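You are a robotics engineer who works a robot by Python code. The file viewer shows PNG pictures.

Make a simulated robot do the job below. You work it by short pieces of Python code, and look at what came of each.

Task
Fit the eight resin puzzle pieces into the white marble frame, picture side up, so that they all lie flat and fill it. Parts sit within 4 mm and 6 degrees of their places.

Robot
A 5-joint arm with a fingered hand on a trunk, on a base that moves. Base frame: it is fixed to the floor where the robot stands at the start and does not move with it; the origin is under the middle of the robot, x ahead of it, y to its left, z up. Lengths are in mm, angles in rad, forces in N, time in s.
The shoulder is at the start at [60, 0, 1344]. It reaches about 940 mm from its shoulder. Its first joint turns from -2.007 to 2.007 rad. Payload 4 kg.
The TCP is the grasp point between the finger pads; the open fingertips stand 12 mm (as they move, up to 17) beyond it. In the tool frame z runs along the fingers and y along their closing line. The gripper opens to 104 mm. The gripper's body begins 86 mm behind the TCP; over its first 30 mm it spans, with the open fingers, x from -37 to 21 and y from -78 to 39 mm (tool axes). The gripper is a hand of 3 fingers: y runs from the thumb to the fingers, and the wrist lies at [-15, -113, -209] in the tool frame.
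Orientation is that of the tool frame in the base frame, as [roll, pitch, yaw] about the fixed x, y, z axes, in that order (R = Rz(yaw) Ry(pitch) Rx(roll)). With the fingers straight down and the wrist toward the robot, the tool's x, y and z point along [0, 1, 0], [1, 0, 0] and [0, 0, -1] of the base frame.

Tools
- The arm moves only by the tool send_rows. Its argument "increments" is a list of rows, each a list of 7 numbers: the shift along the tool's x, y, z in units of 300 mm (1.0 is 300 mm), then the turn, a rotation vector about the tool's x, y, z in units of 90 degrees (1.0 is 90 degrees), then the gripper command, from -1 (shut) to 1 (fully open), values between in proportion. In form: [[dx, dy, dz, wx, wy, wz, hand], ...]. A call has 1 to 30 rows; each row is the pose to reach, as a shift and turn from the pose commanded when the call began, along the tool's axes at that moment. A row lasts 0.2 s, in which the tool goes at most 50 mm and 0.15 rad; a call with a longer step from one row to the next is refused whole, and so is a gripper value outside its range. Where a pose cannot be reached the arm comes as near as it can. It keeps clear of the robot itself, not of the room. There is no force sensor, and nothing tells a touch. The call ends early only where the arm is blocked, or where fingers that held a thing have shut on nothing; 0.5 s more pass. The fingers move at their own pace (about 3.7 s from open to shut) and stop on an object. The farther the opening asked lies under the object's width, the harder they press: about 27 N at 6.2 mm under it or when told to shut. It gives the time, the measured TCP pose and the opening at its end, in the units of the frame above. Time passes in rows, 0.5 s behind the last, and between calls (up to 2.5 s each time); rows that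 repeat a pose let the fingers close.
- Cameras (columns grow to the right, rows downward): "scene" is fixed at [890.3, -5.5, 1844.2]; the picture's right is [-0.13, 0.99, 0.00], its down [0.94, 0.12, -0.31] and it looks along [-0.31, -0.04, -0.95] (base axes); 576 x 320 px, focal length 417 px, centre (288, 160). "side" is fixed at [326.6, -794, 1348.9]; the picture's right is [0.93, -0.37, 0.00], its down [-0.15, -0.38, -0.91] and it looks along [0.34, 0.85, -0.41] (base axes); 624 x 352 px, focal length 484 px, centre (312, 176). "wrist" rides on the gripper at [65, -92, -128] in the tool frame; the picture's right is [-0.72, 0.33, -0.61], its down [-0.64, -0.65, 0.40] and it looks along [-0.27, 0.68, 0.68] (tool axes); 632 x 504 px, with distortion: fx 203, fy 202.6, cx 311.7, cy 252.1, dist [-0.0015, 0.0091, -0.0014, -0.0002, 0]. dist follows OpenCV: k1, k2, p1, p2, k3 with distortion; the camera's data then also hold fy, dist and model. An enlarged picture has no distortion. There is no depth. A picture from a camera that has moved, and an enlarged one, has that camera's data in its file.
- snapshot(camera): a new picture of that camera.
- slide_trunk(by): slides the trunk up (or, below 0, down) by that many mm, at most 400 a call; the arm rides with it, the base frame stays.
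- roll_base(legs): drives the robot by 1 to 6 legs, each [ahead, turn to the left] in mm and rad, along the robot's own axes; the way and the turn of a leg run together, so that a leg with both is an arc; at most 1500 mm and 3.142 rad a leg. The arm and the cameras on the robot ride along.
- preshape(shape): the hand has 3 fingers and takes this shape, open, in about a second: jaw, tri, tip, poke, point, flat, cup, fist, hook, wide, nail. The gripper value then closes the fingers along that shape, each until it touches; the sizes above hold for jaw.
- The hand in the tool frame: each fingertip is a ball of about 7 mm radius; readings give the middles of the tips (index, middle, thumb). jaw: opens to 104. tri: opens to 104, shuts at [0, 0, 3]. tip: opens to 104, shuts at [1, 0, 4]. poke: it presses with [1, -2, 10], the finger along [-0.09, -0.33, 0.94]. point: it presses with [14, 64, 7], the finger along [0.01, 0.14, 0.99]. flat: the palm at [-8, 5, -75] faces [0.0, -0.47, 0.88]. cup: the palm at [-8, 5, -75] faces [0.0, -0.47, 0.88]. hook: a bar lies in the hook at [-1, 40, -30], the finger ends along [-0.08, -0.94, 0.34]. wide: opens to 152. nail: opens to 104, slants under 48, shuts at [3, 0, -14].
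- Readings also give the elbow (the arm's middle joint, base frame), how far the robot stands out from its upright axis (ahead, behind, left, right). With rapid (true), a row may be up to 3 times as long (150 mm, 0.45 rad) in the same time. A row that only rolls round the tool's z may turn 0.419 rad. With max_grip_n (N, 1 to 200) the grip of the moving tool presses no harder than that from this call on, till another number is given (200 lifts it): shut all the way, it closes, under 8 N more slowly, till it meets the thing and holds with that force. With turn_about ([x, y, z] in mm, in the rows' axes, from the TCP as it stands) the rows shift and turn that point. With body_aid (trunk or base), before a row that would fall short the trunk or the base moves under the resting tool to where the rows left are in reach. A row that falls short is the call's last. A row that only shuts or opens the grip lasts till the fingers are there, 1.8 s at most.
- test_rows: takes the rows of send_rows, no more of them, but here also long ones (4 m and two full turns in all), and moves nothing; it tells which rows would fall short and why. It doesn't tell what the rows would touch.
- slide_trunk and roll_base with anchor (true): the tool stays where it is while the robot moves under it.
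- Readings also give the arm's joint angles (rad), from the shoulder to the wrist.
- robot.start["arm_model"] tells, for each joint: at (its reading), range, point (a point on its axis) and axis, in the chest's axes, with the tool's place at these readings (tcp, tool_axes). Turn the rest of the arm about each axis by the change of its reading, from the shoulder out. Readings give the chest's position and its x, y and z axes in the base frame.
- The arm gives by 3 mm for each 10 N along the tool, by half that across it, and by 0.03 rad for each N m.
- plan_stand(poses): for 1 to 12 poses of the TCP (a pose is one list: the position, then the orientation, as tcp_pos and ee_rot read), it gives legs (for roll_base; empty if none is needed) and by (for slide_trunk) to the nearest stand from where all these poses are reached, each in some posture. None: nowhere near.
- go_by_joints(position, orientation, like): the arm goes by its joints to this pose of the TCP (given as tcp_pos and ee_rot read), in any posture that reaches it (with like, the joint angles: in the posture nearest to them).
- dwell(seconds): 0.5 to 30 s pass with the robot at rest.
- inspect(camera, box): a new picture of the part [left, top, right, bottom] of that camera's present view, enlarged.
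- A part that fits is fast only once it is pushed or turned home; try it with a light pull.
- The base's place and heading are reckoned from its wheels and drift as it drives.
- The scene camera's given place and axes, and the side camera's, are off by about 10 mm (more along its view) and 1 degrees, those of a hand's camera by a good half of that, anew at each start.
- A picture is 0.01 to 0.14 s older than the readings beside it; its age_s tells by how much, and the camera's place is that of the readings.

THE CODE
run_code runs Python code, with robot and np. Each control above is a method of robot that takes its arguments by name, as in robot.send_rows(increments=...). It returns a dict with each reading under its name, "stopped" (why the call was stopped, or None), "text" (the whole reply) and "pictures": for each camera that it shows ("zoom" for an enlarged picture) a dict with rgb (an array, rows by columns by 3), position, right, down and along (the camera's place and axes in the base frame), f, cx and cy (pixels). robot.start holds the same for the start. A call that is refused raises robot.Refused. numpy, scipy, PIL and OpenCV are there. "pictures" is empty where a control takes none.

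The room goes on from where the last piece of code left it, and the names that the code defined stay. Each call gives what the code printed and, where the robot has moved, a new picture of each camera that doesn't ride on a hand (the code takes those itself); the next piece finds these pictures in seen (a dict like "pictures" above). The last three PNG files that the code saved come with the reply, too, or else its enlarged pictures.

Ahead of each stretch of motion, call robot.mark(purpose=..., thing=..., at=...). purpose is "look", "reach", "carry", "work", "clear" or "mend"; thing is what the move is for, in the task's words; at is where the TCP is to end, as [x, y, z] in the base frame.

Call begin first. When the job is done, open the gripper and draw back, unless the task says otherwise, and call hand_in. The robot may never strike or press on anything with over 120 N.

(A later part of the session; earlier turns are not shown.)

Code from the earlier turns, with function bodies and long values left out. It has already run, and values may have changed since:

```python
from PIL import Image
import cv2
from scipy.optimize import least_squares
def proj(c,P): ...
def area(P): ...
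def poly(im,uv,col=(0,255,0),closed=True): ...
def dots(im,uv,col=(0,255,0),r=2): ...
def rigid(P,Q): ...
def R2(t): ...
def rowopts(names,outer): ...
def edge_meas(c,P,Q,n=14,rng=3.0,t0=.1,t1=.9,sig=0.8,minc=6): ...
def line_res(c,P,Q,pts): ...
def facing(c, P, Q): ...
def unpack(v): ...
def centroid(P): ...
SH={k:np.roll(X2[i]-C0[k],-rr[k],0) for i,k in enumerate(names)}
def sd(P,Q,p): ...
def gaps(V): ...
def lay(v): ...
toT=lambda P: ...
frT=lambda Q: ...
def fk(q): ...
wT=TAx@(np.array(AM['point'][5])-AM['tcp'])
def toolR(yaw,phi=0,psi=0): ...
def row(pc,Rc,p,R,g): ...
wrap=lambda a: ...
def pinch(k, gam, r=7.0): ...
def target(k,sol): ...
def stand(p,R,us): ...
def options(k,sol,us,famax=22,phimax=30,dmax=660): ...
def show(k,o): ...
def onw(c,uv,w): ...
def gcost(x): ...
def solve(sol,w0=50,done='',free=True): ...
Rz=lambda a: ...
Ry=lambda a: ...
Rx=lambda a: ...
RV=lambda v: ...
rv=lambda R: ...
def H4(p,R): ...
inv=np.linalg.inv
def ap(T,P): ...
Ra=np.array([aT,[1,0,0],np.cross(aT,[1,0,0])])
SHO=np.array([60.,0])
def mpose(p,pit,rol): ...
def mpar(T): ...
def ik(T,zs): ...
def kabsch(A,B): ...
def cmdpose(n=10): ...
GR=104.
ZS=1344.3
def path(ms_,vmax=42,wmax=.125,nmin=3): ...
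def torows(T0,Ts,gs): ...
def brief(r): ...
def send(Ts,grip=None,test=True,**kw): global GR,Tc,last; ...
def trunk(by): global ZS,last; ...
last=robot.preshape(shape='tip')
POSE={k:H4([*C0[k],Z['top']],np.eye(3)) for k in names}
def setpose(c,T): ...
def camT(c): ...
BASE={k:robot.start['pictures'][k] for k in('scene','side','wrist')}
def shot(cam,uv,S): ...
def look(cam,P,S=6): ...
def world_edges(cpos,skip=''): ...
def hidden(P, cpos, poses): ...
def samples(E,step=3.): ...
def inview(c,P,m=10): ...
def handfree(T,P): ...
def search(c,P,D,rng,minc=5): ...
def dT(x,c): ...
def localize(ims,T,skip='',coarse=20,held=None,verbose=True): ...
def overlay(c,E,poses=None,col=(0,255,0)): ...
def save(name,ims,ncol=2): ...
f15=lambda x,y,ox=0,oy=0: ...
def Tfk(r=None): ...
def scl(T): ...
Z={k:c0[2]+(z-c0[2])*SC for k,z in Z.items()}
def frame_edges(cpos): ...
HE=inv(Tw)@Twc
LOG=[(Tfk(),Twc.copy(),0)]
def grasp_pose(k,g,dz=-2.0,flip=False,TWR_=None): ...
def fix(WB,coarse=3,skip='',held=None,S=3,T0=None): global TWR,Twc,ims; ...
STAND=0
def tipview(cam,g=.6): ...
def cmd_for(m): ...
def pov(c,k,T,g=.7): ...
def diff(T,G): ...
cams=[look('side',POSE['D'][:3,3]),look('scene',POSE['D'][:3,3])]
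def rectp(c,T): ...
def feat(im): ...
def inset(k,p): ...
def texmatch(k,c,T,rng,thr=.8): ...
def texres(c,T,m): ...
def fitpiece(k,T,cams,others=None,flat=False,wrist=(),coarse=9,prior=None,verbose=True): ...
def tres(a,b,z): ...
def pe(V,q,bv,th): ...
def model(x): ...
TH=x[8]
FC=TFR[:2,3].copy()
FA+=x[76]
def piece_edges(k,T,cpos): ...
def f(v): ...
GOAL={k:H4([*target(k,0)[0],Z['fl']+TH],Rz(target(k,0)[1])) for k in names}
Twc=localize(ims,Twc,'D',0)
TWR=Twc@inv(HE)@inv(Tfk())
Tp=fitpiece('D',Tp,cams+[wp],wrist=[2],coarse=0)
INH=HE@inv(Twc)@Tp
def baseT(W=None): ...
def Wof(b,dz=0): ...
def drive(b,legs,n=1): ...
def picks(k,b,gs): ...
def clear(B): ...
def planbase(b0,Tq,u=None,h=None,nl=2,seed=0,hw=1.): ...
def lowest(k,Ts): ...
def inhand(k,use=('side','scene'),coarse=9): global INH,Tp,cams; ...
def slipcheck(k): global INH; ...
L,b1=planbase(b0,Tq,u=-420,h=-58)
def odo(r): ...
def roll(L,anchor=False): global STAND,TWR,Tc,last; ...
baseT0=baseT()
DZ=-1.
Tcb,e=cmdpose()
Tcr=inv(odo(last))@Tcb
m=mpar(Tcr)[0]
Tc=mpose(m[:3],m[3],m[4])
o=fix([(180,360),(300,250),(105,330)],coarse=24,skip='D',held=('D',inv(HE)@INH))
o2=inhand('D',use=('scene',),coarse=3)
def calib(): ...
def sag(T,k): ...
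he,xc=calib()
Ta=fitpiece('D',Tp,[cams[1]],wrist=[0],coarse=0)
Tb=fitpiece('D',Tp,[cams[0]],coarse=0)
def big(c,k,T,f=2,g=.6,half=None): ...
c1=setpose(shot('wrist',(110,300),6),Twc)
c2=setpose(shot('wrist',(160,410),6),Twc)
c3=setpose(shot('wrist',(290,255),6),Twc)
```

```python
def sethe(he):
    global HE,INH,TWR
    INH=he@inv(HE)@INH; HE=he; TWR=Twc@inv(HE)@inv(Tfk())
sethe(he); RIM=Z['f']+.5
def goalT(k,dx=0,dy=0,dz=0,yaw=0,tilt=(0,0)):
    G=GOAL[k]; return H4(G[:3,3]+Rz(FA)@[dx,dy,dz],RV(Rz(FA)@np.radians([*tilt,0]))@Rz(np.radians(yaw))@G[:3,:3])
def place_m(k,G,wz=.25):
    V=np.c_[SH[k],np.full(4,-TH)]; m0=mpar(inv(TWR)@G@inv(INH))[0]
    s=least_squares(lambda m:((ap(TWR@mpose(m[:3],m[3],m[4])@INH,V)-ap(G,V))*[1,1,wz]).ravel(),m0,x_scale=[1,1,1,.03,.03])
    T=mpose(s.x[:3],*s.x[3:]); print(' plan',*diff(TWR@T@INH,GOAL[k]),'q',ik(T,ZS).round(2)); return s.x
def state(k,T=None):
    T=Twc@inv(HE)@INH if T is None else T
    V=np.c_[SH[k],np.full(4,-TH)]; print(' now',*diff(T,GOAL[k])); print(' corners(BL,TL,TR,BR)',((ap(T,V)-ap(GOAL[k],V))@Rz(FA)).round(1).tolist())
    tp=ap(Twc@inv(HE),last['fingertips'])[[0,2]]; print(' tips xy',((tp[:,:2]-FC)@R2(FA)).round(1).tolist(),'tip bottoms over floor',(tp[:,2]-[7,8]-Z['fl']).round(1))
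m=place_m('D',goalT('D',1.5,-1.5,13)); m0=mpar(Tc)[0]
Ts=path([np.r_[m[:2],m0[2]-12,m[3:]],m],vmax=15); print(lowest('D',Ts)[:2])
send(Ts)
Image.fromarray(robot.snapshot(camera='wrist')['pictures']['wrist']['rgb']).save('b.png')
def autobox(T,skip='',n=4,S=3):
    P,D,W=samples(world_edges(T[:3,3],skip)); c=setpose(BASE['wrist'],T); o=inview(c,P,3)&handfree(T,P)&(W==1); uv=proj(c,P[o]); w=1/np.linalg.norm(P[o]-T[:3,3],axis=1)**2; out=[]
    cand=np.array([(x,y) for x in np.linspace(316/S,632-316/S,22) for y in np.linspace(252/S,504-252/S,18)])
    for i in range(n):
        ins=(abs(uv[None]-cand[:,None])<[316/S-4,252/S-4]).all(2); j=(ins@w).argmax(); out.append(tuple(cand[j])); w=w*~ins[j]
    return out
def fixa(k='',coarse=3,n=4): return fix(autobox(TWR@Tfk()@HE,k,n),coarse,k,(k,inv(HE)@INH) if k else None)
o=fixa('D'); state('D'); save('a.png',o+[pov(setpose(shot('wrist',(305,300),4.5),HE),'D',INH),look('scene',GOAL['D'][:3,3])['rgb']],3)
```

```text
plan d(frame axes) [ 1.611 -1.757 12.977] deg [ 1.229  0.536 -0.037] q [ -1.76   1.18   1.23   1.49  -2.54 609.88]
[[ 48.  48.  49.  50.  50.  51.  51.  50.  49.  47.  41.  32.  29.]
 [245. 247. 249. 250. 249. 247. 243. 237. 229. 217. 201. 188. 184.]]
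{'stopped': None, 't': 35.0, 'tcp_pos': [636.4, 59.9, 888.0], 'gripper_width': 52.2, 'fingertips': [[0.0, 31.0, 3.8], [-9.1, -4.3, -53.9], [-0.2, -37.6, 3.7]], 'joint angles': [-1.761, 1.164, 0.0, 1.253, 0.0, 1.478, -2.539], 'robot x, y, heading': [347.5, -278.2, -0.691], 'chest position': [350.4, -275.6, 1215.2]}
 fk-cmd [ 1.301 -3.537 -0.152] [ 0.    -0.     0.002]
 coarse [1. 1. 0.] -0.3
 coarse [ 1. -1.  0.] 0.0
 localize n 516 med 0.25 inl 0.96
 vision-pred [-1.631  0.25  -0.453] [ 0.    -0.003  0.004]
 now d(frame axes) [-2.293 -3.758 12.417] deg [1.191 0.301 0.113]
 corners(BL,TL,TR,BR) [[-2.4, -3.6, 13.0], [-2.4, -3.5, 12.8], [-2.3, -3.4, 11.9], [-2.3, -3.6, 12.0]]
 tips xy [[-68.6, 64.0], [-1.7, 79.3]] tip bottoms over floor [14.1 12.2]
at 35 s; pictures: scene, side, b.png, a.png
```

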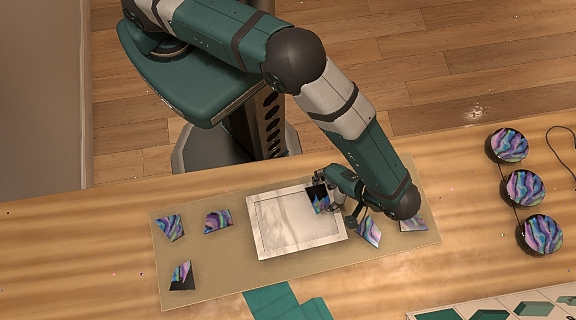

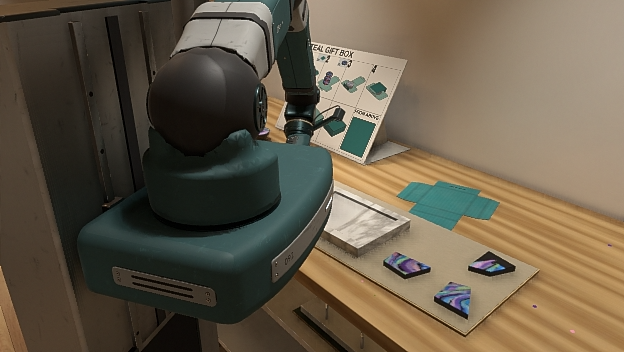

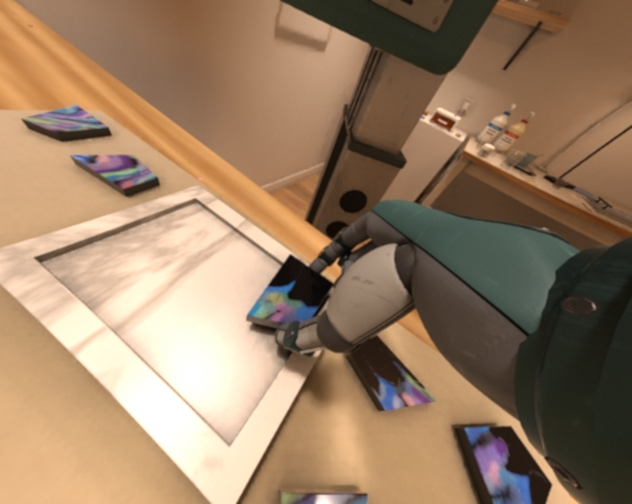

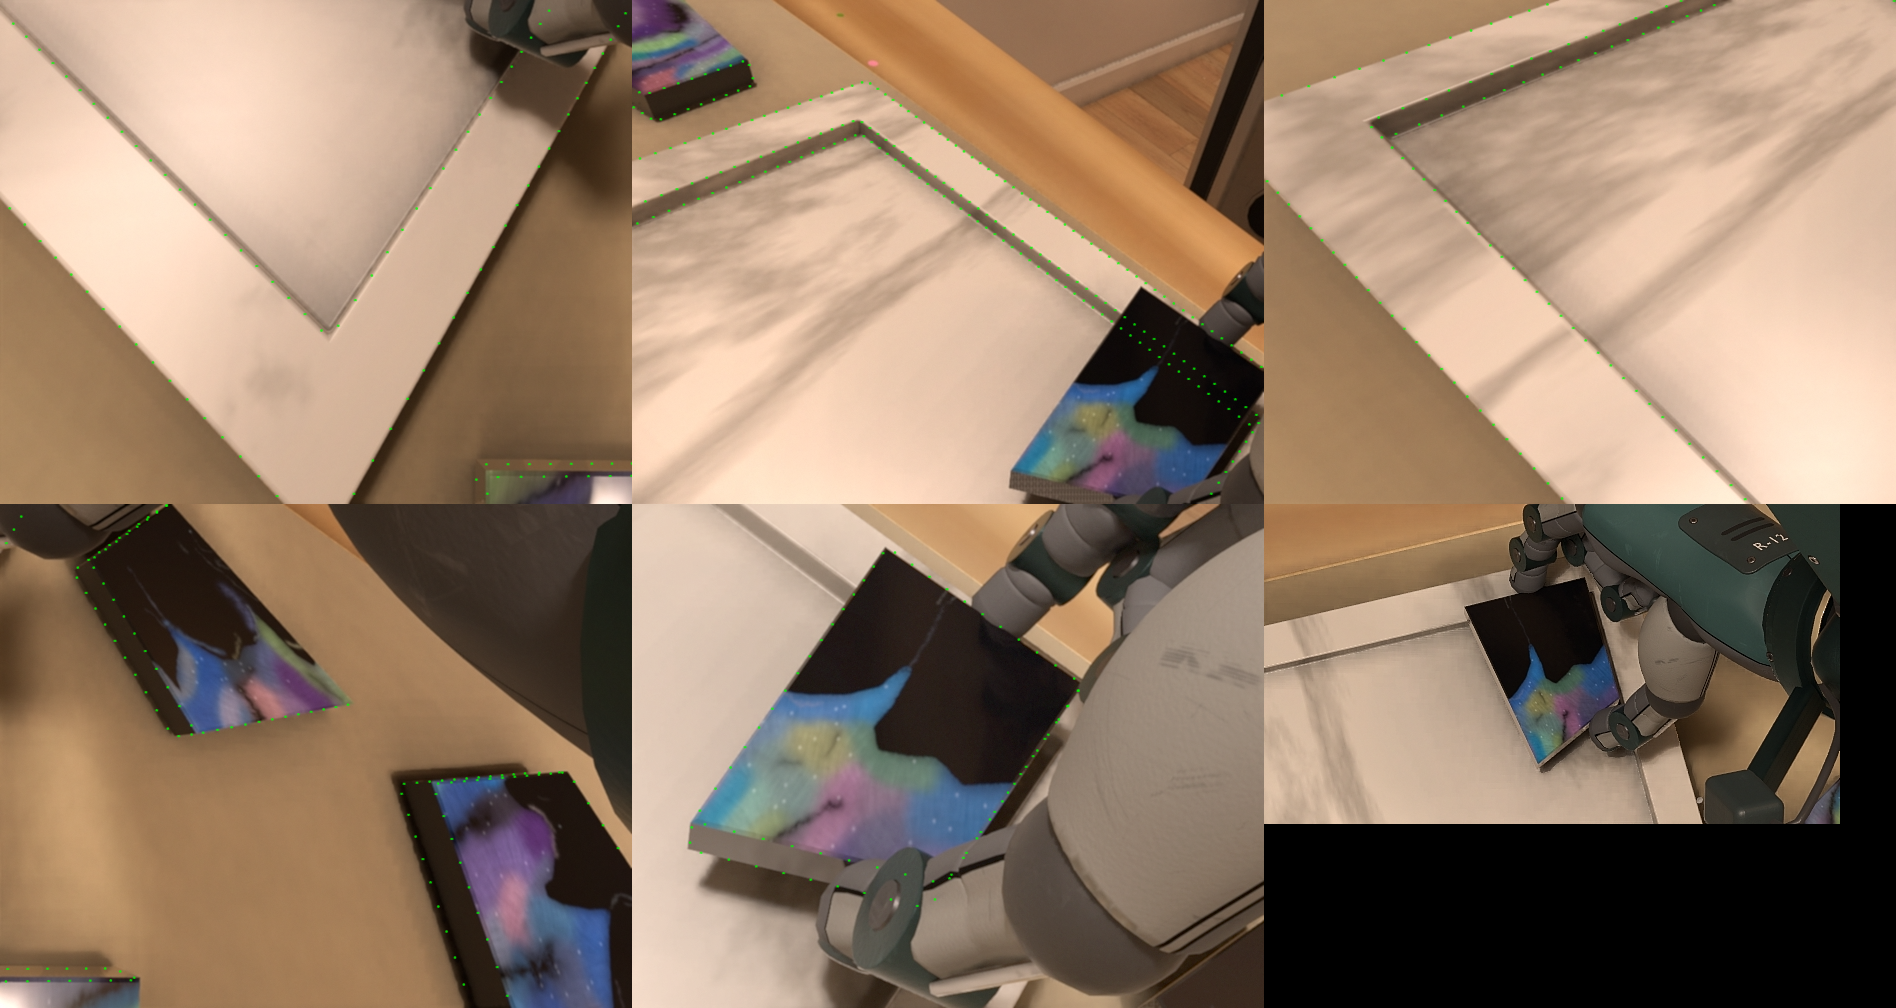

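```python
o2=inhand('D',use=('scene',),coarse=0); state('D')
Ta=fitpiece('D',Tp,[cams[1]],wrist=[0],coarse=0); print(*diff(Ta,GOAL['D']))
Tb=fitpiece('D',Tp,[cams[0]],coarse=0,flat=True); print(*diff(Tb,GOAL['D']))
save('a.png',[big(cams[1],'D',Tp,half=480),big(cams[0],'D',Tp,4,half=480)])
```

```text
fit D edges [142, 65] tex [71, 67] med 0.21 inl 0.87 sd [0.03 0.02 0.07] [0.16 0.12 0.06]
 slip(tool) [-0.321  0.873  0.673] [ 0.481 -2.544  0.116]
 tips in piece [[24.3, -24.9, -2.9], [-34.2, 10.9, -4.4]] [-5.899 -6.386]
 now d(frame axes) [-3.161 -3.919 11.684] deg [3.782 0.382 0.164]
 corners(BL,TL,TR,BR) [[-3.3, -3.3, 13.4], [-3.3, -3.1, 13.1], [-3.2, -3.0, 10.5], [-3.2, -3.2, 10.2]]
 tips xy [[-68.6, 64.0], [-1.7, 79.3]] tip bottoms over floor [14.1 12.2]
 fit D edges [102] tex [69] med 0.18 inl 0.94 sd [0.05 0.04 0.11] [0.13 0.12 0.04]
d(frame axes) [-1.608 -3.516 14.159] deg [ 1.199 -1.7    0.635]
 fit D edges [142] tex [71] med 0.21 inl 0.85 sd [0.03 0.03 0.  ] [0.   0.   0.08]
d(frame axes) [-3.153 -3.969 11.684] deg [3.781 0.386 0.283]
at 35 s; pictures: a.png
```

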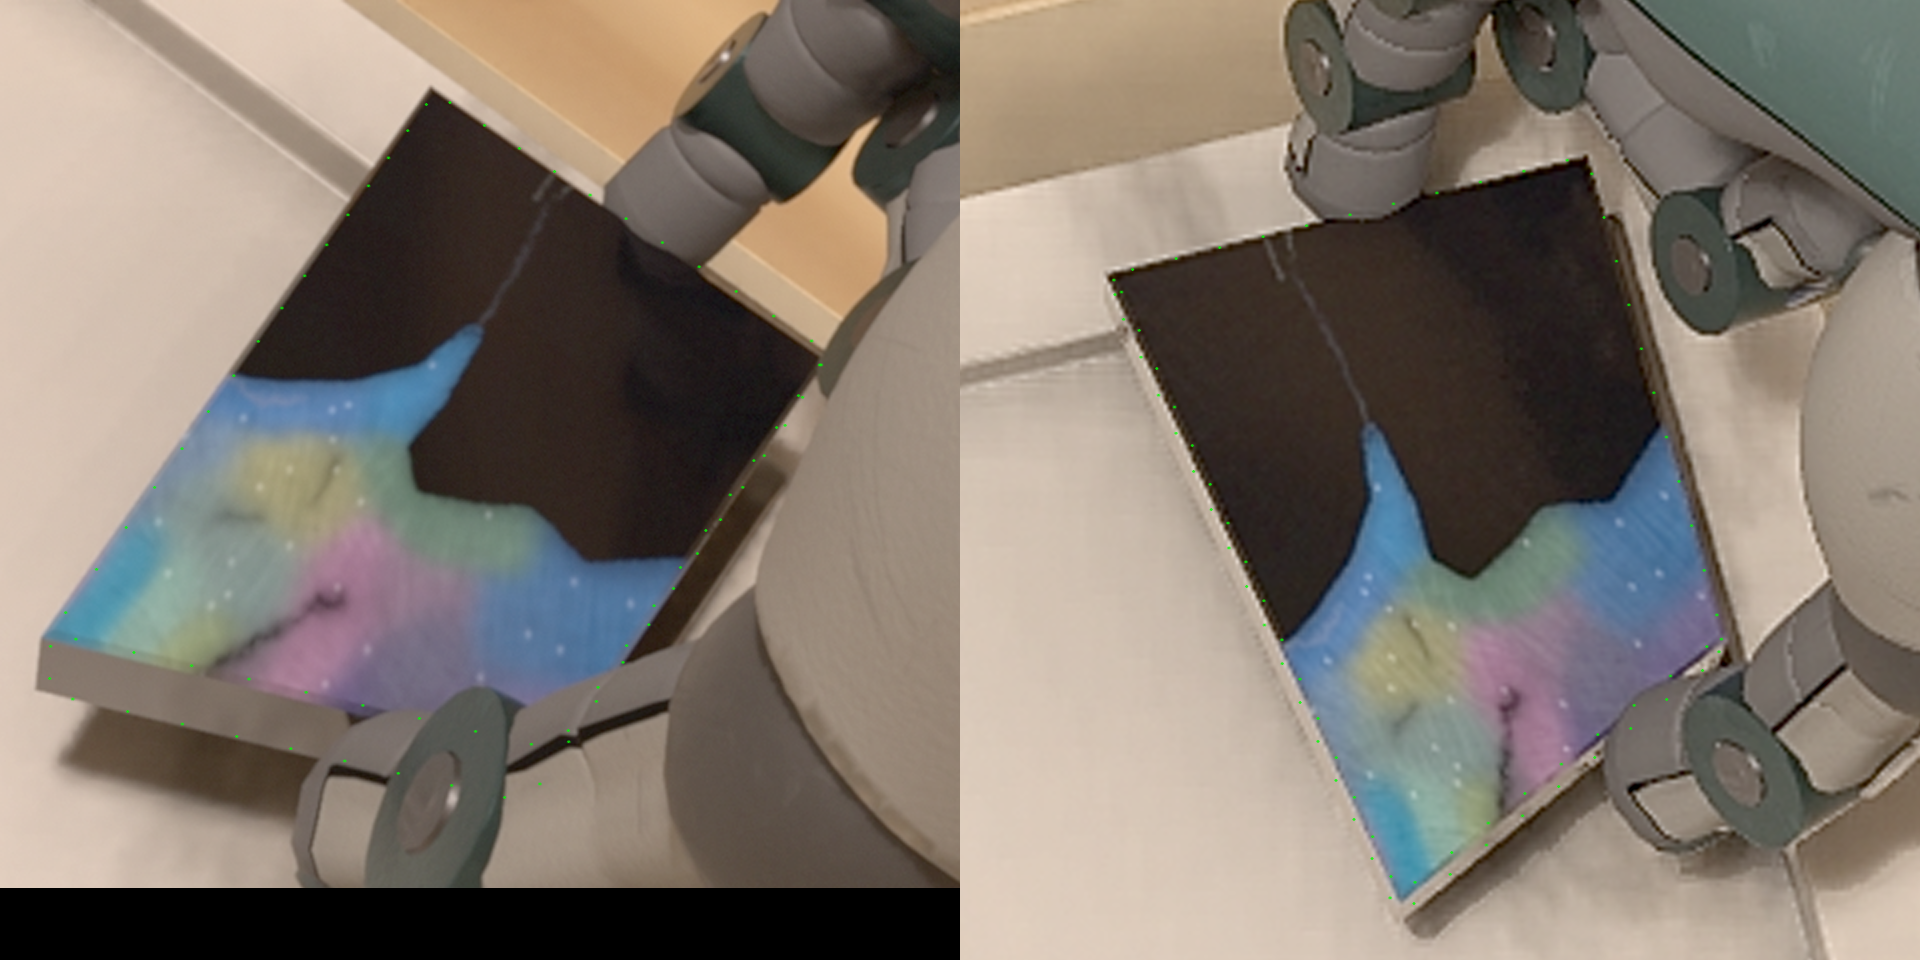

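```python
def goalB(k,dx=0,dy=0,dz=0,yaw=0,tilt=(0,0)):   # offsets refer to the bottom face
    G=goalT(k,dx,dy,dz,yaw,tilt); G[:2,3]+=G[:2,2]*TH; return G
def tipz(m): return ap(TWR@mpose(m[:3],m[3],m[4]),last['fingertips'])[[0,2],2]-[7,8]-Z['fl']
m=place_m('D',goalB('D',1.3,-1.3,4,0,(2,2.5))); m[2]+=7.3-tipz(m)[0]; print(tipz(m)); mc=cmd_for(m)
send(path([mc+[0,0,6,0,0],mc],vmax=4))
o=fixa('D',n=3); state('D'); o2=inhand('D',use=('scene',),coarse=0); state('D')
save('a.png',[big(cams[1],'D',Tp,half=480),big(cams[0],'D',Tp,4,half=480)])
```

```text
plan d(frame axes) [ 1.839 -1.75   3.996] deg [ 2.134  2.555 -0.005] q [ -1.76   1.24   1.15   1.56  -2.54 623.33]
[7.3   2.408]
{'stopped': None, 't': 36.0, 'tcp_pos': [641.1, 63.5, 880.0], 'gripper_width': 52.4, 'fingertips': [[0.0, 31.0, 3.8], [-9.1, -4.3, -53.9], [-0.2, -37.6, 3.7]], 'joint angles': [-1.758, 1.236, 0.0, 1.148, 0.0, 1.559, -2.541], 'robot x, y, heading': [347.5, -278.2, -0.691], 'chest position': [350.4, -275.7, 1215.3]}
 fk-cmd [ 1.081 -3.524  0.292] [0.    0.    0.002]
 coarse [-1.  1.  0.] 0.0
 coarse [ 1. -1.  0.] 0.0
 localize n 351 med 0.13 inl 0.96
 vision-pred [ 0.234 -0.179  0.351] [ 0.001 -0.005 -0.001]
 now d(frame axes) [ 1.891 -1.807  4.382] deg [ 2.045  2.281 -0.067]
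 corners(BL,TL,TR,BR) [[1.5, -1.4, 6.4], [1.4, -1.4, 4.4], [1.4, -1.4, 2.3], [1.4, -1.3, 4.6]]
 tips xy [[-63.6, 66.2], [3.3, 81.2]] tip bottoms over floor [8.  3.4]
 fit D edges [88, 95] tex [70, 69] med 0.19 inl 0.85 sd [0.03 0.02 0.06] [0.13 0.09 0.05]
 slip(tool) [0.127 0.007 0.152] [ 0.422  2.683 -0.411]
 tips in piece [[23.9, -25.4, -2.3], [-34.2, 11.0, -4.0]] [-5.95  -6.473]
 now d(frame axes) [ 1.919 -1.984  4.296] deg [-0.509  1.507  0.585]
 corners(BL,TL,TR,BR) [[1.4, -2.4, 4.9], [1.4, -1.9, 3.5], [1.7, -1.7, 3.4], [1.9, -2.4, 5.3]]
 tips xy [[-63.6, 66.2], [3.3, 81.2]] tip bottoms over floor [8.  3.4]
at 36 s; pictures: scene, side, a.png
```

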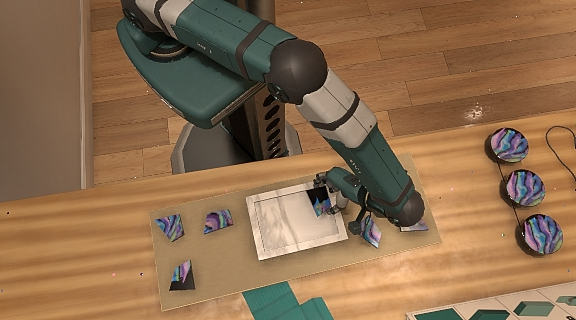

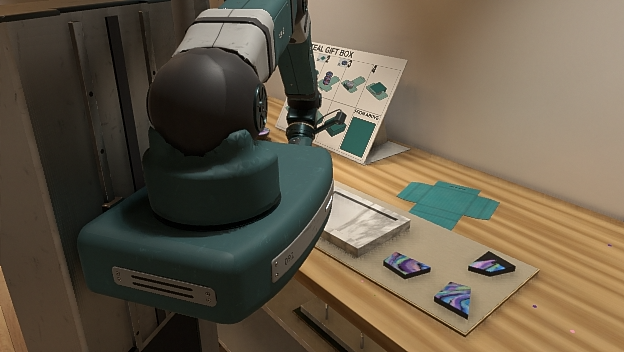

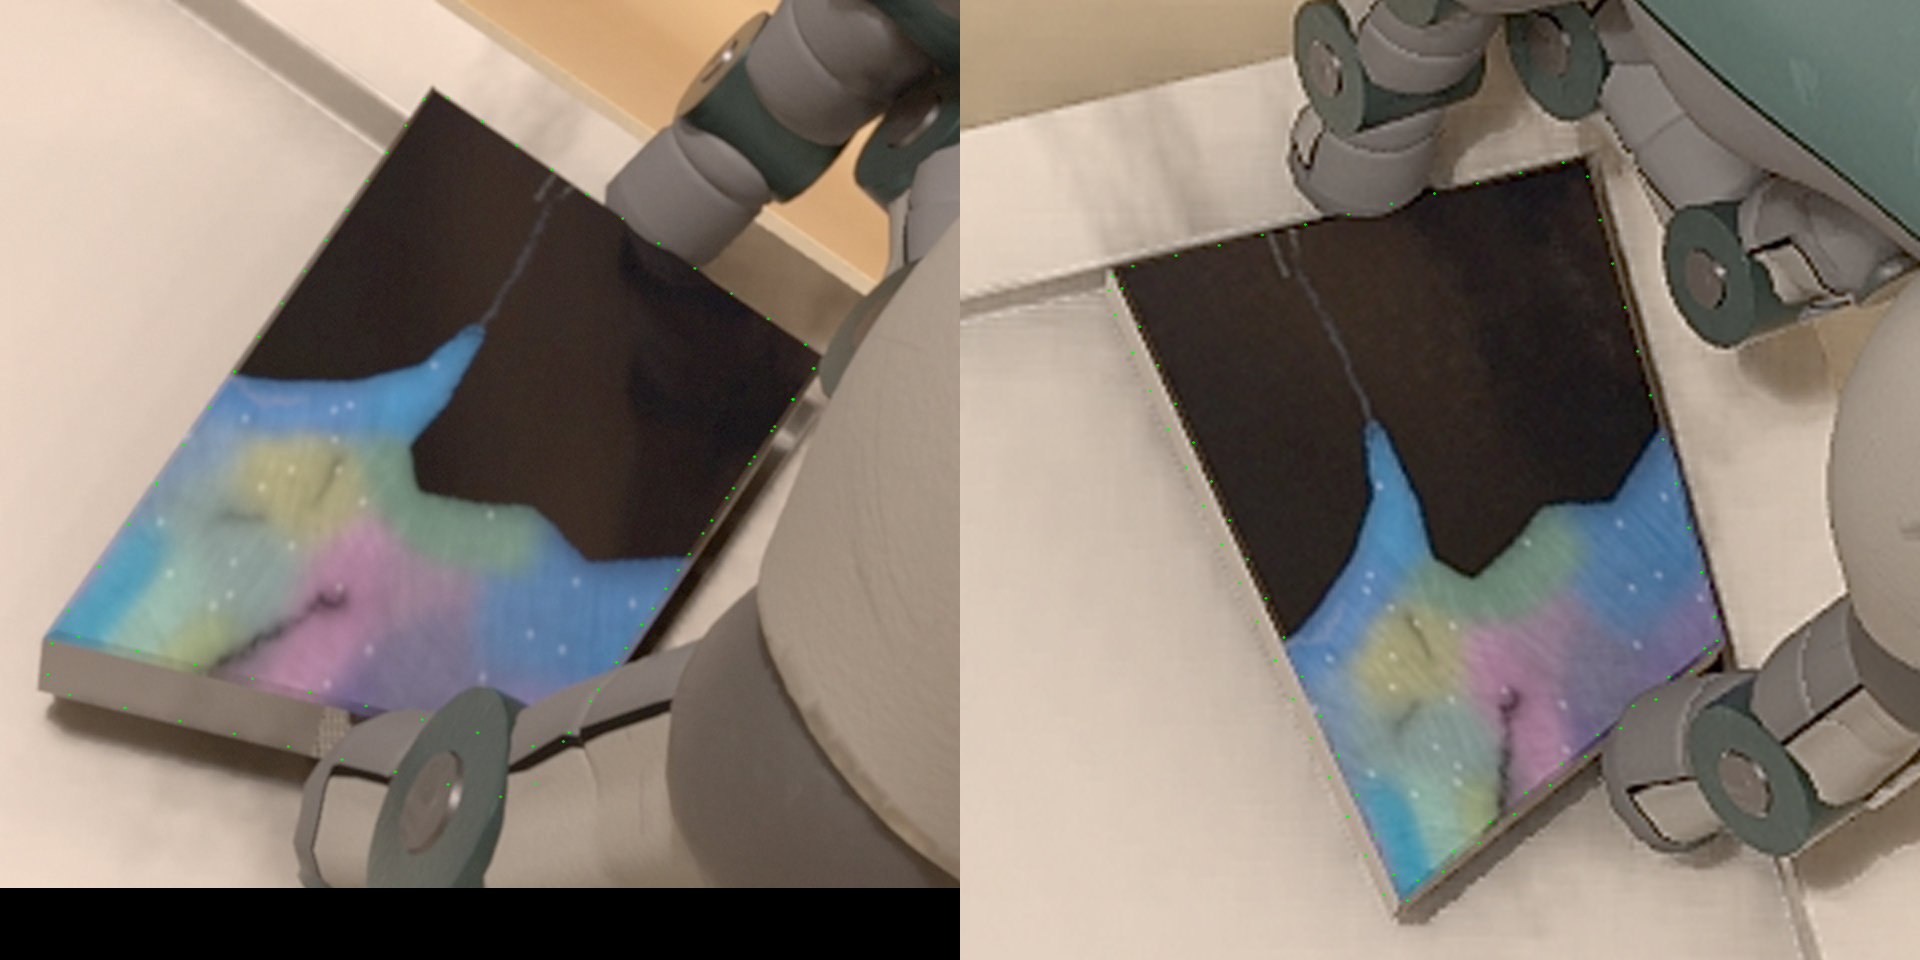

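```python
def fitpiece(k,T,cams,others=None,flat=False,wrist=(),coarse=9,ew=.35,verbose=True):
    for tr,rng in ([(coarse,0),(3,0)] if coarse else [])+[(2,0),(1.5,3),(1,2.5)]:
        M=[];TM=[]; ctr=T[:3,3]
        for i,c in enumerate(cams):
            m=texmatch(k,c,T,tr)
            if m: TM.append((c,m))
            if not rng: continue
            P,D,W=samples(piece_edges(k,T,c['position']),2.)
            Pw=ap(T,P); o=inview(c,Pw)&~hidden(Pw,c['position'],others or {})
            if i in wrist: o&=handfree(camT(c),Pw)
            o=np.where(o)[0]
            if len(o)<3: continue
            q,n,g=search(c,Pw[o],D[o]@T[:3,:3].T,rng*(1.6 if i in wrist else 1)); M.append((c,Pw[o][g],q[g],n[g],W[o][g]*(.5 if i in wrist else 1)))
        pri=np.array([.1,.1,1e3,1e5,1e5,3] if flat else ([.1,.1,.1,3,3,3] if rng else [.1,.1,1,20,20,3]))
        def f(x):
            d=dT(x,ctr); a=np.concatenate([((proj(c,ap(d,p))-q)*n).sum(1)*w for c,p,q,n,w in M]+[[0]]); b=np.concatenate([texres(c,d@T,m) for c,m in TM]+[[0]])
            fs_=max(tr/3,.5); f.r=(a,b); ro=lambda r:np.sign(r)*fs_*np.sqrt(np.log1p((r/fs_)**2))
            return np.r_[ro(a)*ew,ro(b),x*pri]
        s=least_squares(f,np.zeros(6),x_scale=[1,1,1,.03,.03,.03]); T=dT(s.x,ctr)@T
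    if verbose:
        sg=np.sqrt(np.diag(inv(s.jac.T@s.jac)))*.5
        print(' fit',k,'edges',[len(m[1]) for m in M],'tex',[len(m[1][0]) for m in TM],'med',[float(np.median(abs(r)).round(2)) for r in f.r],'sd',sg[:3].round(2),np.degrees(sg[3:]).round(2))
    return T
for ew in(0,.35): print(*diff(fitpiece('D',Tp,cams,wrist=[1],coarse=0,ew=ew),GOAL['D']))
def shift(d): return np.r_[TWR[:3,:3].T@Rz(FA)@np.array(d,float),0,0]
mc=mpar(Tc)[0]+shift([-2.0,2.2,-.7])
send(path([mc],nmin=2))
c=look('scene',GOAL['D'][:3,3]); wq=shot('wrist',(305,300),4.5)
robot.mark(purpose='clear',thing='resin puzzle piece',at=[float(a) for a in np.array(last['tcp_pos'])+[0,0,40]])
send([Tc],grip=66)
c2=look('scene',GOAL['D'][:3,3]); o=fixa('D',n=2); w2_=setpose(shot('wrist',(305,300),4.5),Twc)
Tp=fitpiece('D',GOAL['D'],[c2,w2_],wrist=[1],coarse=5); state('D',Tp)
save('a.png',[c['rgb'],wq['rgb'],pov(c2,'D',Tp),pov(w2_,'D',Tp)])
```

```text
fit D edges [89, 103] tex [71, 69] med [0.86, 0.05] sd [0.03 0.03 0.09] [0.32 0.3  0.09]
d(frame axes) [ 1.856 -1.871  4.209] deg [0.1   1.956 0.293]
 fit D edges [88, 104] tex [71, 69] med [0.86, 0.06] sd [0.03 0.02 0.07] [0.28 0.23 0.09]
d(frame axes) [ 1.859 -1.876  4.186] deg [0.123 1.817 0.301]
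{'stopped': None, 't': 36.7, 'tcp_pos': [639.4, 66.3, 880.0], 'gripper_width': 52.5, 'fingertips': [[0.3, 30.6, 3.8], [-9.1, -4.3, -53.9], [-0.2, -37.6, 3.7]], 'joint angles': [-1.765, 1.241, 0.0, 1.141, 0.0, 1.566, -2.545], 'robot x, y, heading': [347.6, -278.2, -0.691], 'chest position': [350.4, -276.1, 1215.3]}
 fk-cmd [ 0.755 -3.173  0.54 ] [-0.004  0.    -0.004]
{'stopped': None, 't': 38.0, 'tcp_pos': [638.7, 66.2, 879.1], 'gripper_width': 69.7, 'fingertips': [[0.0, 40.8, 4.1], [-9.5, -3.8, -49.0], [2.2, -42.0, 3.5]], 'joint angles': [-1.766, 1.241, 0.0, 1.145, 0.0, 1.557, -2.541], 'robot x, y, heading': [347.5, -278.2, -0.691], 'chest position': [350.3, -275.7, 1215.2]}
 fk-cmd [ 0.414 -3.336 -1.226] [0.001 0.    0.   ]
 coarse [-1. -1.  0.] 0.44999999999999996
 coarse [1. 1. 0.] -0.4
 localize n 332 med 0.19 inl 0.95
 vision-pred [0.149 0.063 0.099] [ 0.004 -0.001 -0.001]
 fit D edges [119, 101] tex [70, 69] med [0.74, 0.11] sd [0.03 0.03 0.08] [0.28 0.23 0.08]
 now d(frame axes) [ 2.215 -0.402  0.429] deg [ 0.088 -0.461  0.372]
 corners(BL,TL,TR,BR) [[2.2, -0.6, 0.2], [2.2, -0.2, 0.6], [2.4, -0.1, 0.7], [2.5, -0.6, 0.2]]
 tips xy [[-75.0, 66.5], [6.0, 83.3]] tip bottoms over floor [6.  2.3]
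at 38 s; pictures: scene, side, a.png
```

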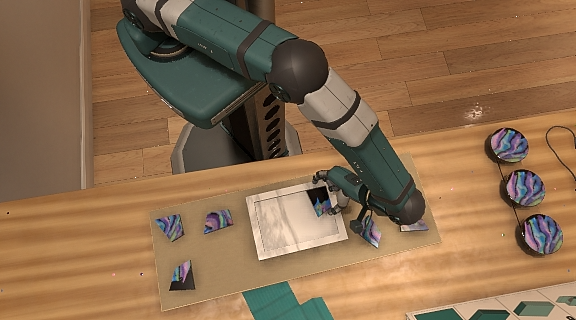

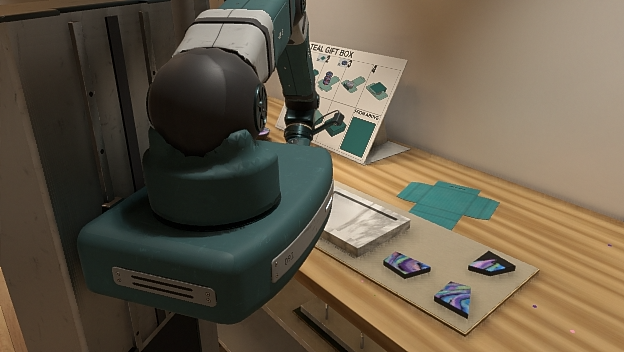

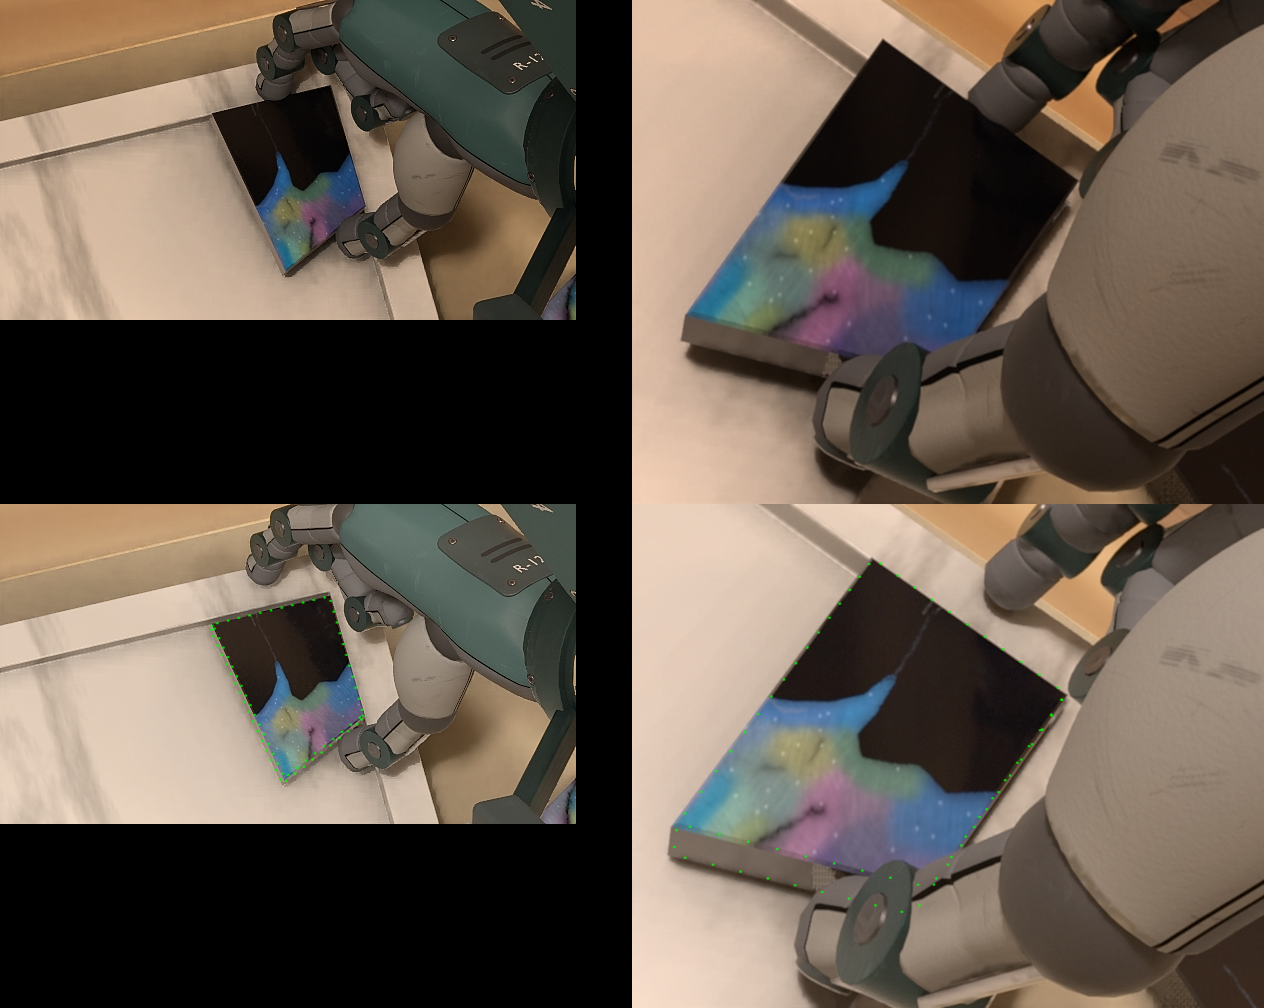

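```python
def flatT(T,z=None): return H4([*T[:2,3],GOAL['D'][2,3] if z is None else z],Rz(np.arctan2(T[1,0]-T[0,1],T[0,0]+T[1,1])))
def outline(k,T=None): return (ap(POSE[k] if T is None else T,np.c_[SH[k],np.zeros(4)])[:,:2]-FC)@R2(FA)
POSE['D']=flatT(Tp); print(outline('D'))
m0=mpar(Tc)[0]; ma=m0+shift([4.5,-9,2.5]); mb=ma+shift([-5.2,1.7,0])
def at(m): return [float(a) for a in ap(odo(last),m[:3])]
robot.mark(purpose='work',thing='resin puzzle piece',at=at(mb))
MP=lambda m:mpose(m[:3],m[3],m[4])
send([MP(m0+shift([2.5,-4.5,2])),MP(ma),MP((ma+mb)/2),MP(mb)])
c2=look('scene',GOAL['D'][:3,3]); o=fixa('D',n=2); w2_=setpose(shot('wrist',(305,300),4.5),Twc)
Tp=fitpiece('D',GOAL['D'],[c2,w2_],wrist=[1],coarse=5); state('D',Tp); print(inset('D',ap(inv(Tp)@Twc@inv(HE),last['fingertips'])[:,:2]))
save('a.png',[big(w2_,'D',Tp,half=480),big(c2,'D',Tp,4,half=480)])
```

```text
[[-57.433  89.277]
 [ -6.698  89.741]
 [ 10.894  52.162]
 [-57.077  40.049]]
{'stopped': None, 't': 39.3, 'tcp_pos': [640.9, 59.5, 881.3], 'gripper_width': 66.7, 'fingertips': [[0.0, 40.8, 4.1], [-8.9, -4.1, -47.0], [-0.1, -41.5, 3.3]], 'joint angles': [-1.754, 1.227, 0.0, 1.171, 0.0, 1.546, -2.536], 'robot x, y, heading': [347.5, -278.2, -0.691], 'chest position': [350.4, -275.7, 1215.2]}
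 fk-cmd [ 0.561 -2.697 -2.033] [-0.     0.004  0.004]
 coarse [1. 1. 0.] -0.3
 coarse [-1. -1.  0.] 0.40000000000000013
 localize n 337 med 0.18 inl 0.95
 vision-pred [0.281 0.113 0.407] [-0.004  0.004  0.001]
 fit D edges [108, 67] tex [70, 64] med [0.83, 0.09] sd [0.03 0.03 0.08] [0.29 0.24 0.09]
 now d(frame axes) [-0.546 -0.649  0.068] deg [ 0.111 -0.255  0.519]
 corners(BL,TL,TR,BR) [[-0.7, -0.9, -0.0], [-0.7, -0.4, 0.2], [-0.4, -0.3, 0.2], [-0.3, -0.9, -0.1]]
 tips xy [[-75.0, 60.0], [5.4, 77.6]] tip bottoms over floor [8.3 3.5]
[-14.968  -9.17   -8.357]
at 39 s; pictures: scene, side, a.png
```

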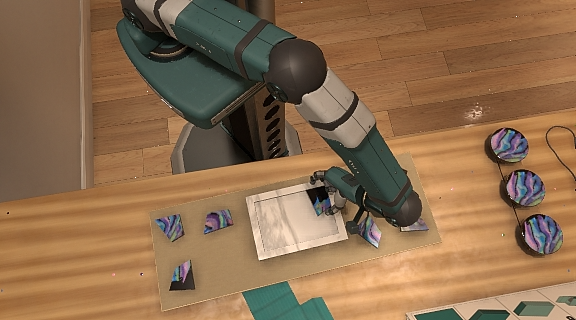

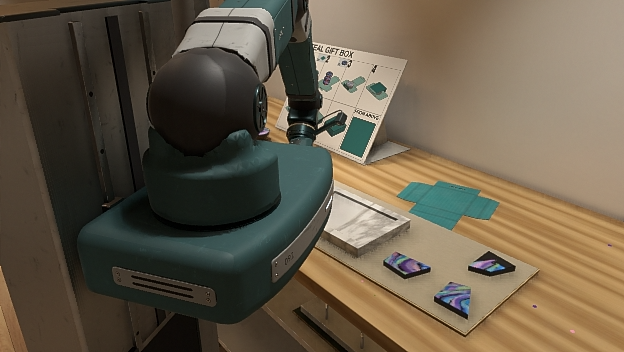

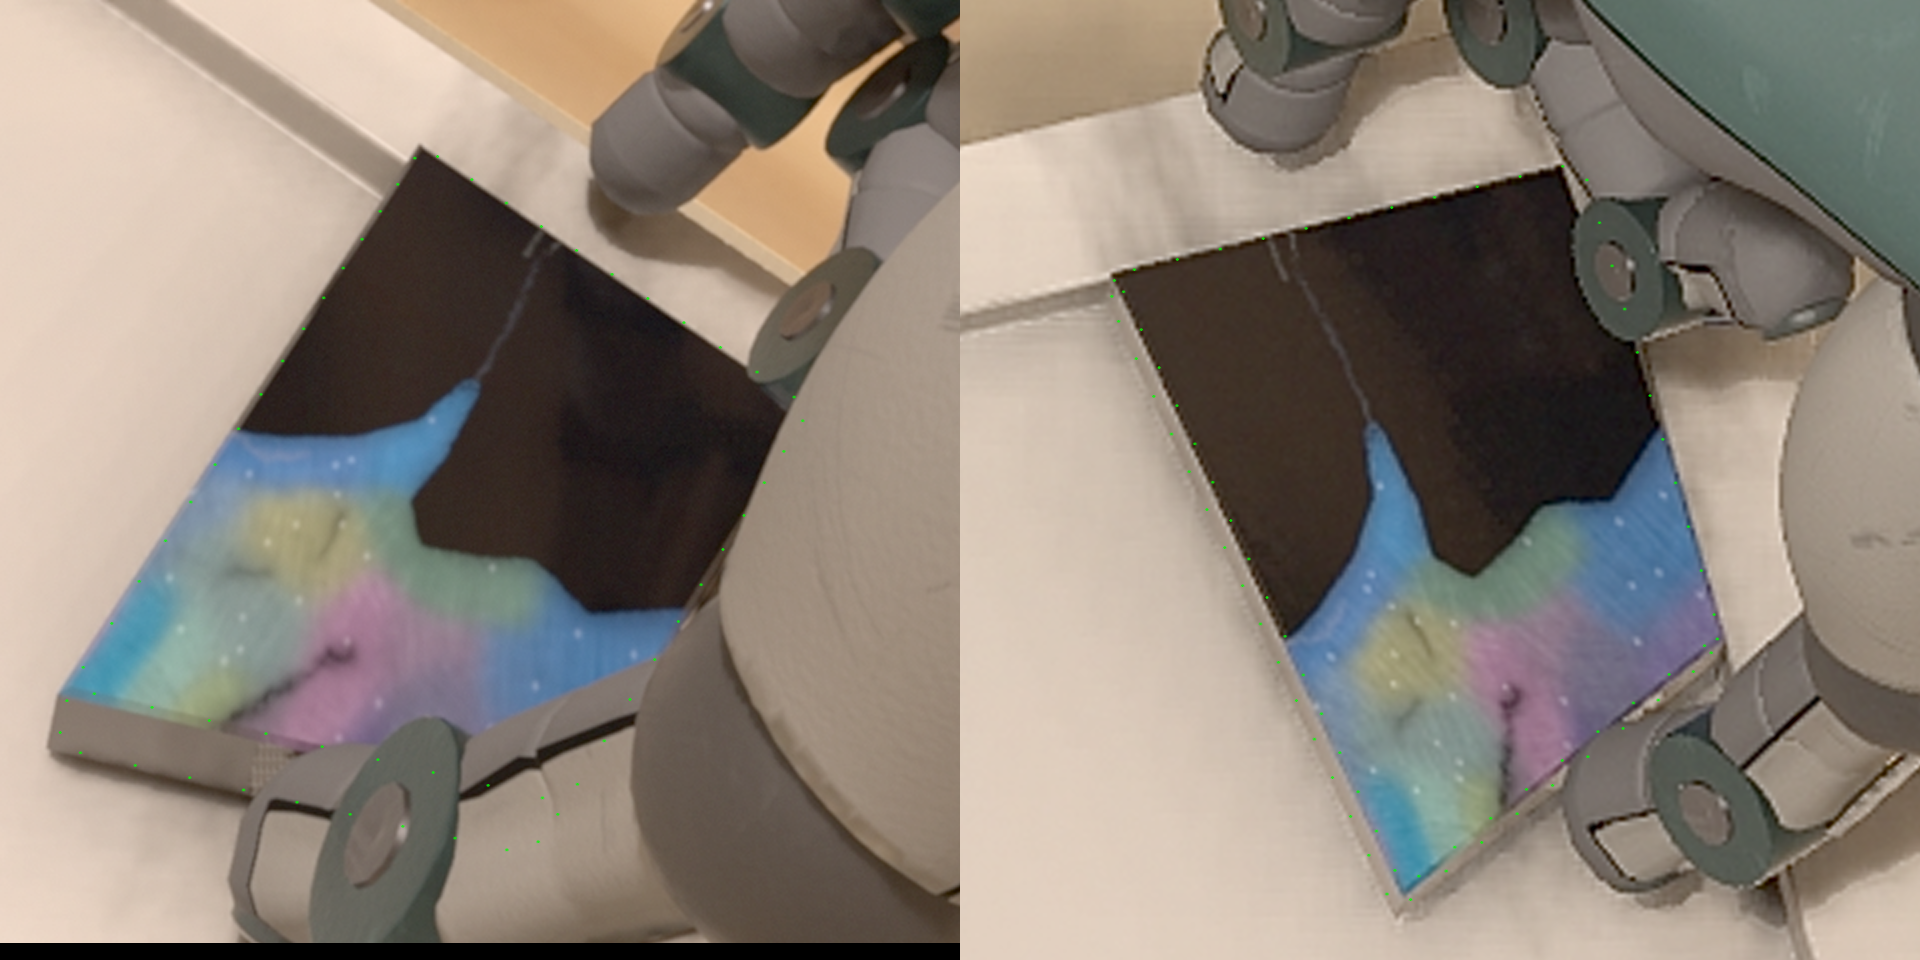

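```python
POSE['D']=flatT(Tp)
def handpts(g): return np.array([[0,g/2+7,4,7],[0,-g/2-8,3,8],[0,g/2+9,-10,10],[0,-g/2-9,-13,11],[-12,38,-20,11],[-10,3,-25,10],[65,-92,-128,28],[0,-45,-45,18]],float)
def clearance(Ts,k=None,g=None):
    hp=handpts(GR if g is None else g); o=[]
    for T in Ts:
        W=TWR@T; z=(ap(W,hp[:,:3])[:,2]-hp[:,3]).min()
        if k: z=min(z,ap(W@INH,np.r_[np.c_[SH[k],np.zeros(4)],np.c_[SH[k],np.full(4,-TH)]])[:,2].min())
        o.append(z-GOAL['D'][2,3])
    print(' lowest over laid pieces',np.round(o).astype(int).tolist())
def far(m):  # allowance for the arm falling short on long moves
    d=m[:2]-SHO; return m+np.r_[2.6*d/np.linalg.norm(d),0,0,0]
TIPM=np.array([0,-1.6,3.7]); PSI=.008
Tg,mg,ph,pc=grasp_pose('E',58,dz=-2.0); print(ph,pc)
m0=mpar(Tc)[0]; mh=far(mg)+[0,0,30,0,0]
Ts=path([m0+shift([3,1,22]),m0+[0,10,62,-.1,.15],np.r_[mh[:2],945,mh[3:]+[.1,-.15]],mh]); clearance(Ts,g=72)
robot.mark(purpose='reach',thing='resin puzzle piece',at=at(mg))
send(Ts,grip=[66,66]+[72]*(len(Ts)-2))
o=fixa(); print(mpar(Tfk())[0]-grasp_pose('E',58)[1]); save('a.png',o+[tipview('scene')],3)
```

```text
-8.252147673394331 {'f': array([ 9.694, 30.262]), 't': array([ -8.092, -36.442]), 'fa': np.float64(13.643457037443996), 'mg': np.float64(8.354469512452106), 'J': [np.int64(1), np.int64(3)], 'w': np.float64(54.034905346914044), 'mid': array([ 0.801, -3.09 ])}
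 lowest over laid pieces [7, 36, 43, 43, 41, 39, 38, 36, 35, 34, 33, 33, 33, 34, 34, 35, 35, 35, 34, 32, 29, 21, 11, 4]
Traceback (most recent call last):
  File "code36", line 18, in <module>
    send(Ts,grip=[66,66]+[72]*(len(Ts)-2))
    ~~~~^^^^^^^^^^^^^^^^^^^^^^^^^^^^^^^^^^
  File "code14", line 25, in send
    if not t.startswith('every row'): raise RuntimeError(t)
                                      ^^^^^^^^^^^^^^^^^^^^^
RuntimeError: would fall short: row 13, 14, 15, 16, 17, 18, 19, 20, 21, 22, 23, 24 (row 13: the arm would meet the robot's body; short by 6.0 mm and 0.175 rad; the last pose is in reach with the trunk moved by 50.0 mm; with body_aid the robot looks for a place from which the rows are in reach)
fingertips at the last pose, as now bent (base frame): [[609.0, 185.0, 887.0], [600.0, 141.0, 938.0], [589.0, 106.0, 887.0]]
at 39 s; pictures: scene, side
```

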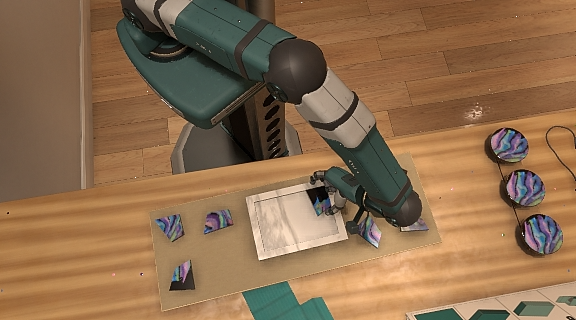

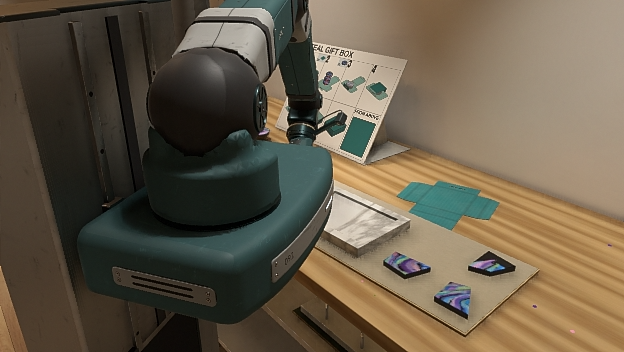

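```python
print(np.array([ik(T,ZS) for T in Ts[9:]]).round(2), ik(MP(mg),ZS))
def qpose(az,r,z,pit=np.pi/2,rol=-1.):
    R=Rz(az)@Ry(pit)@Rx(rol)@Ra; return H4(np.r_[60+r*np.cos(az),r*np.sin(az),z]-R@wT,R)
import re
for r_,z_ in[(330,1080),(380,1080),(380,1120),(450,1080),(450,1170),(550,1080),(550,1170)]:
    azs=np.arange(1.4,1.96,.025); Tt_=[qpose(1.4,500,1170)]+[qpose(a,r_,z_,1.0,-.2) for a in azs]
    t=robot.test_rows(increments=torows(Tc,Tt_,[66]*len(Tt_)))['text']; mm=re.search(r'\(row (\d+): ([^;]*)',t)
    print(r_,z_,ik(Tt_[-1],ZS)[1].round(2),(azs[int(mm[1])-2].round(3),mm[2]) if mm else t[:30])
```

```text
[[ -1.82   0.83   1.6    0.9   -1.59 535.94]
 [ -1.83   0.8    1.65   0.82  -1.48 526.33]
 [ -1.83   0.78   1.69   0.73  -1.37 516.51]
 [ -1.84   0.75   1.73   0.65  -1.27 506.45]
 [ -1.84   0.73   1.77   0.56  -1.16 496.13]
 [ -1.84   0.71   1.82   0.47  -1.05 485.55]
 [ -1.84   0.69   1.86   0.38  -0.95 474.73]
 [ -1.84   0.68   1.9    0.28  -0.84 463.71]
 [ -1.84   0.67   1.94   0.18  -0.74 452.57]
 [ -1.84   0.67   1.99   0.08  -0.63 441.46]
 [ -1.84   0.67   2.03  -0.03  -0.53 430.58]
 [ -1.84   0.68   2.06  -0.15  -0.43 420.3 ]
 [ -1.84   0.71   2.1   -0.28  -0.32 411.32]
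 [ -1.83   0.75   2.11  -0.37  -0.26 407.16]
 [ -1.83   0.77   2.11  -0.41  -0.23 406.42]] [ -1.832   0.856   2.087  -0.471  -0.233 413.516]
330 1080 0.78 (np.float64(1.95), "the arm can't take that pose from this posture")
380 1080 0.82 (np.float64(1.95), "the arm can't take that pose from this posture")
380 1120 0.7 (np.float64(1.95), "the arm can't take that pose from this posture")
450 1080 0.9 (np.float64(1.95), "the arm can't take that pose from this posture")
450 1170 0.67 (np.float64(1.95), "the arm can't take that pose from this posture")
550 1080 1.06 (np.float64(1.95), "the arm can't take that pose from this posture")
550 1170 0.87 (np.float64(1.95), "the arm can't take that pose from this posture")
at 39 s; pictures: scene, side
```

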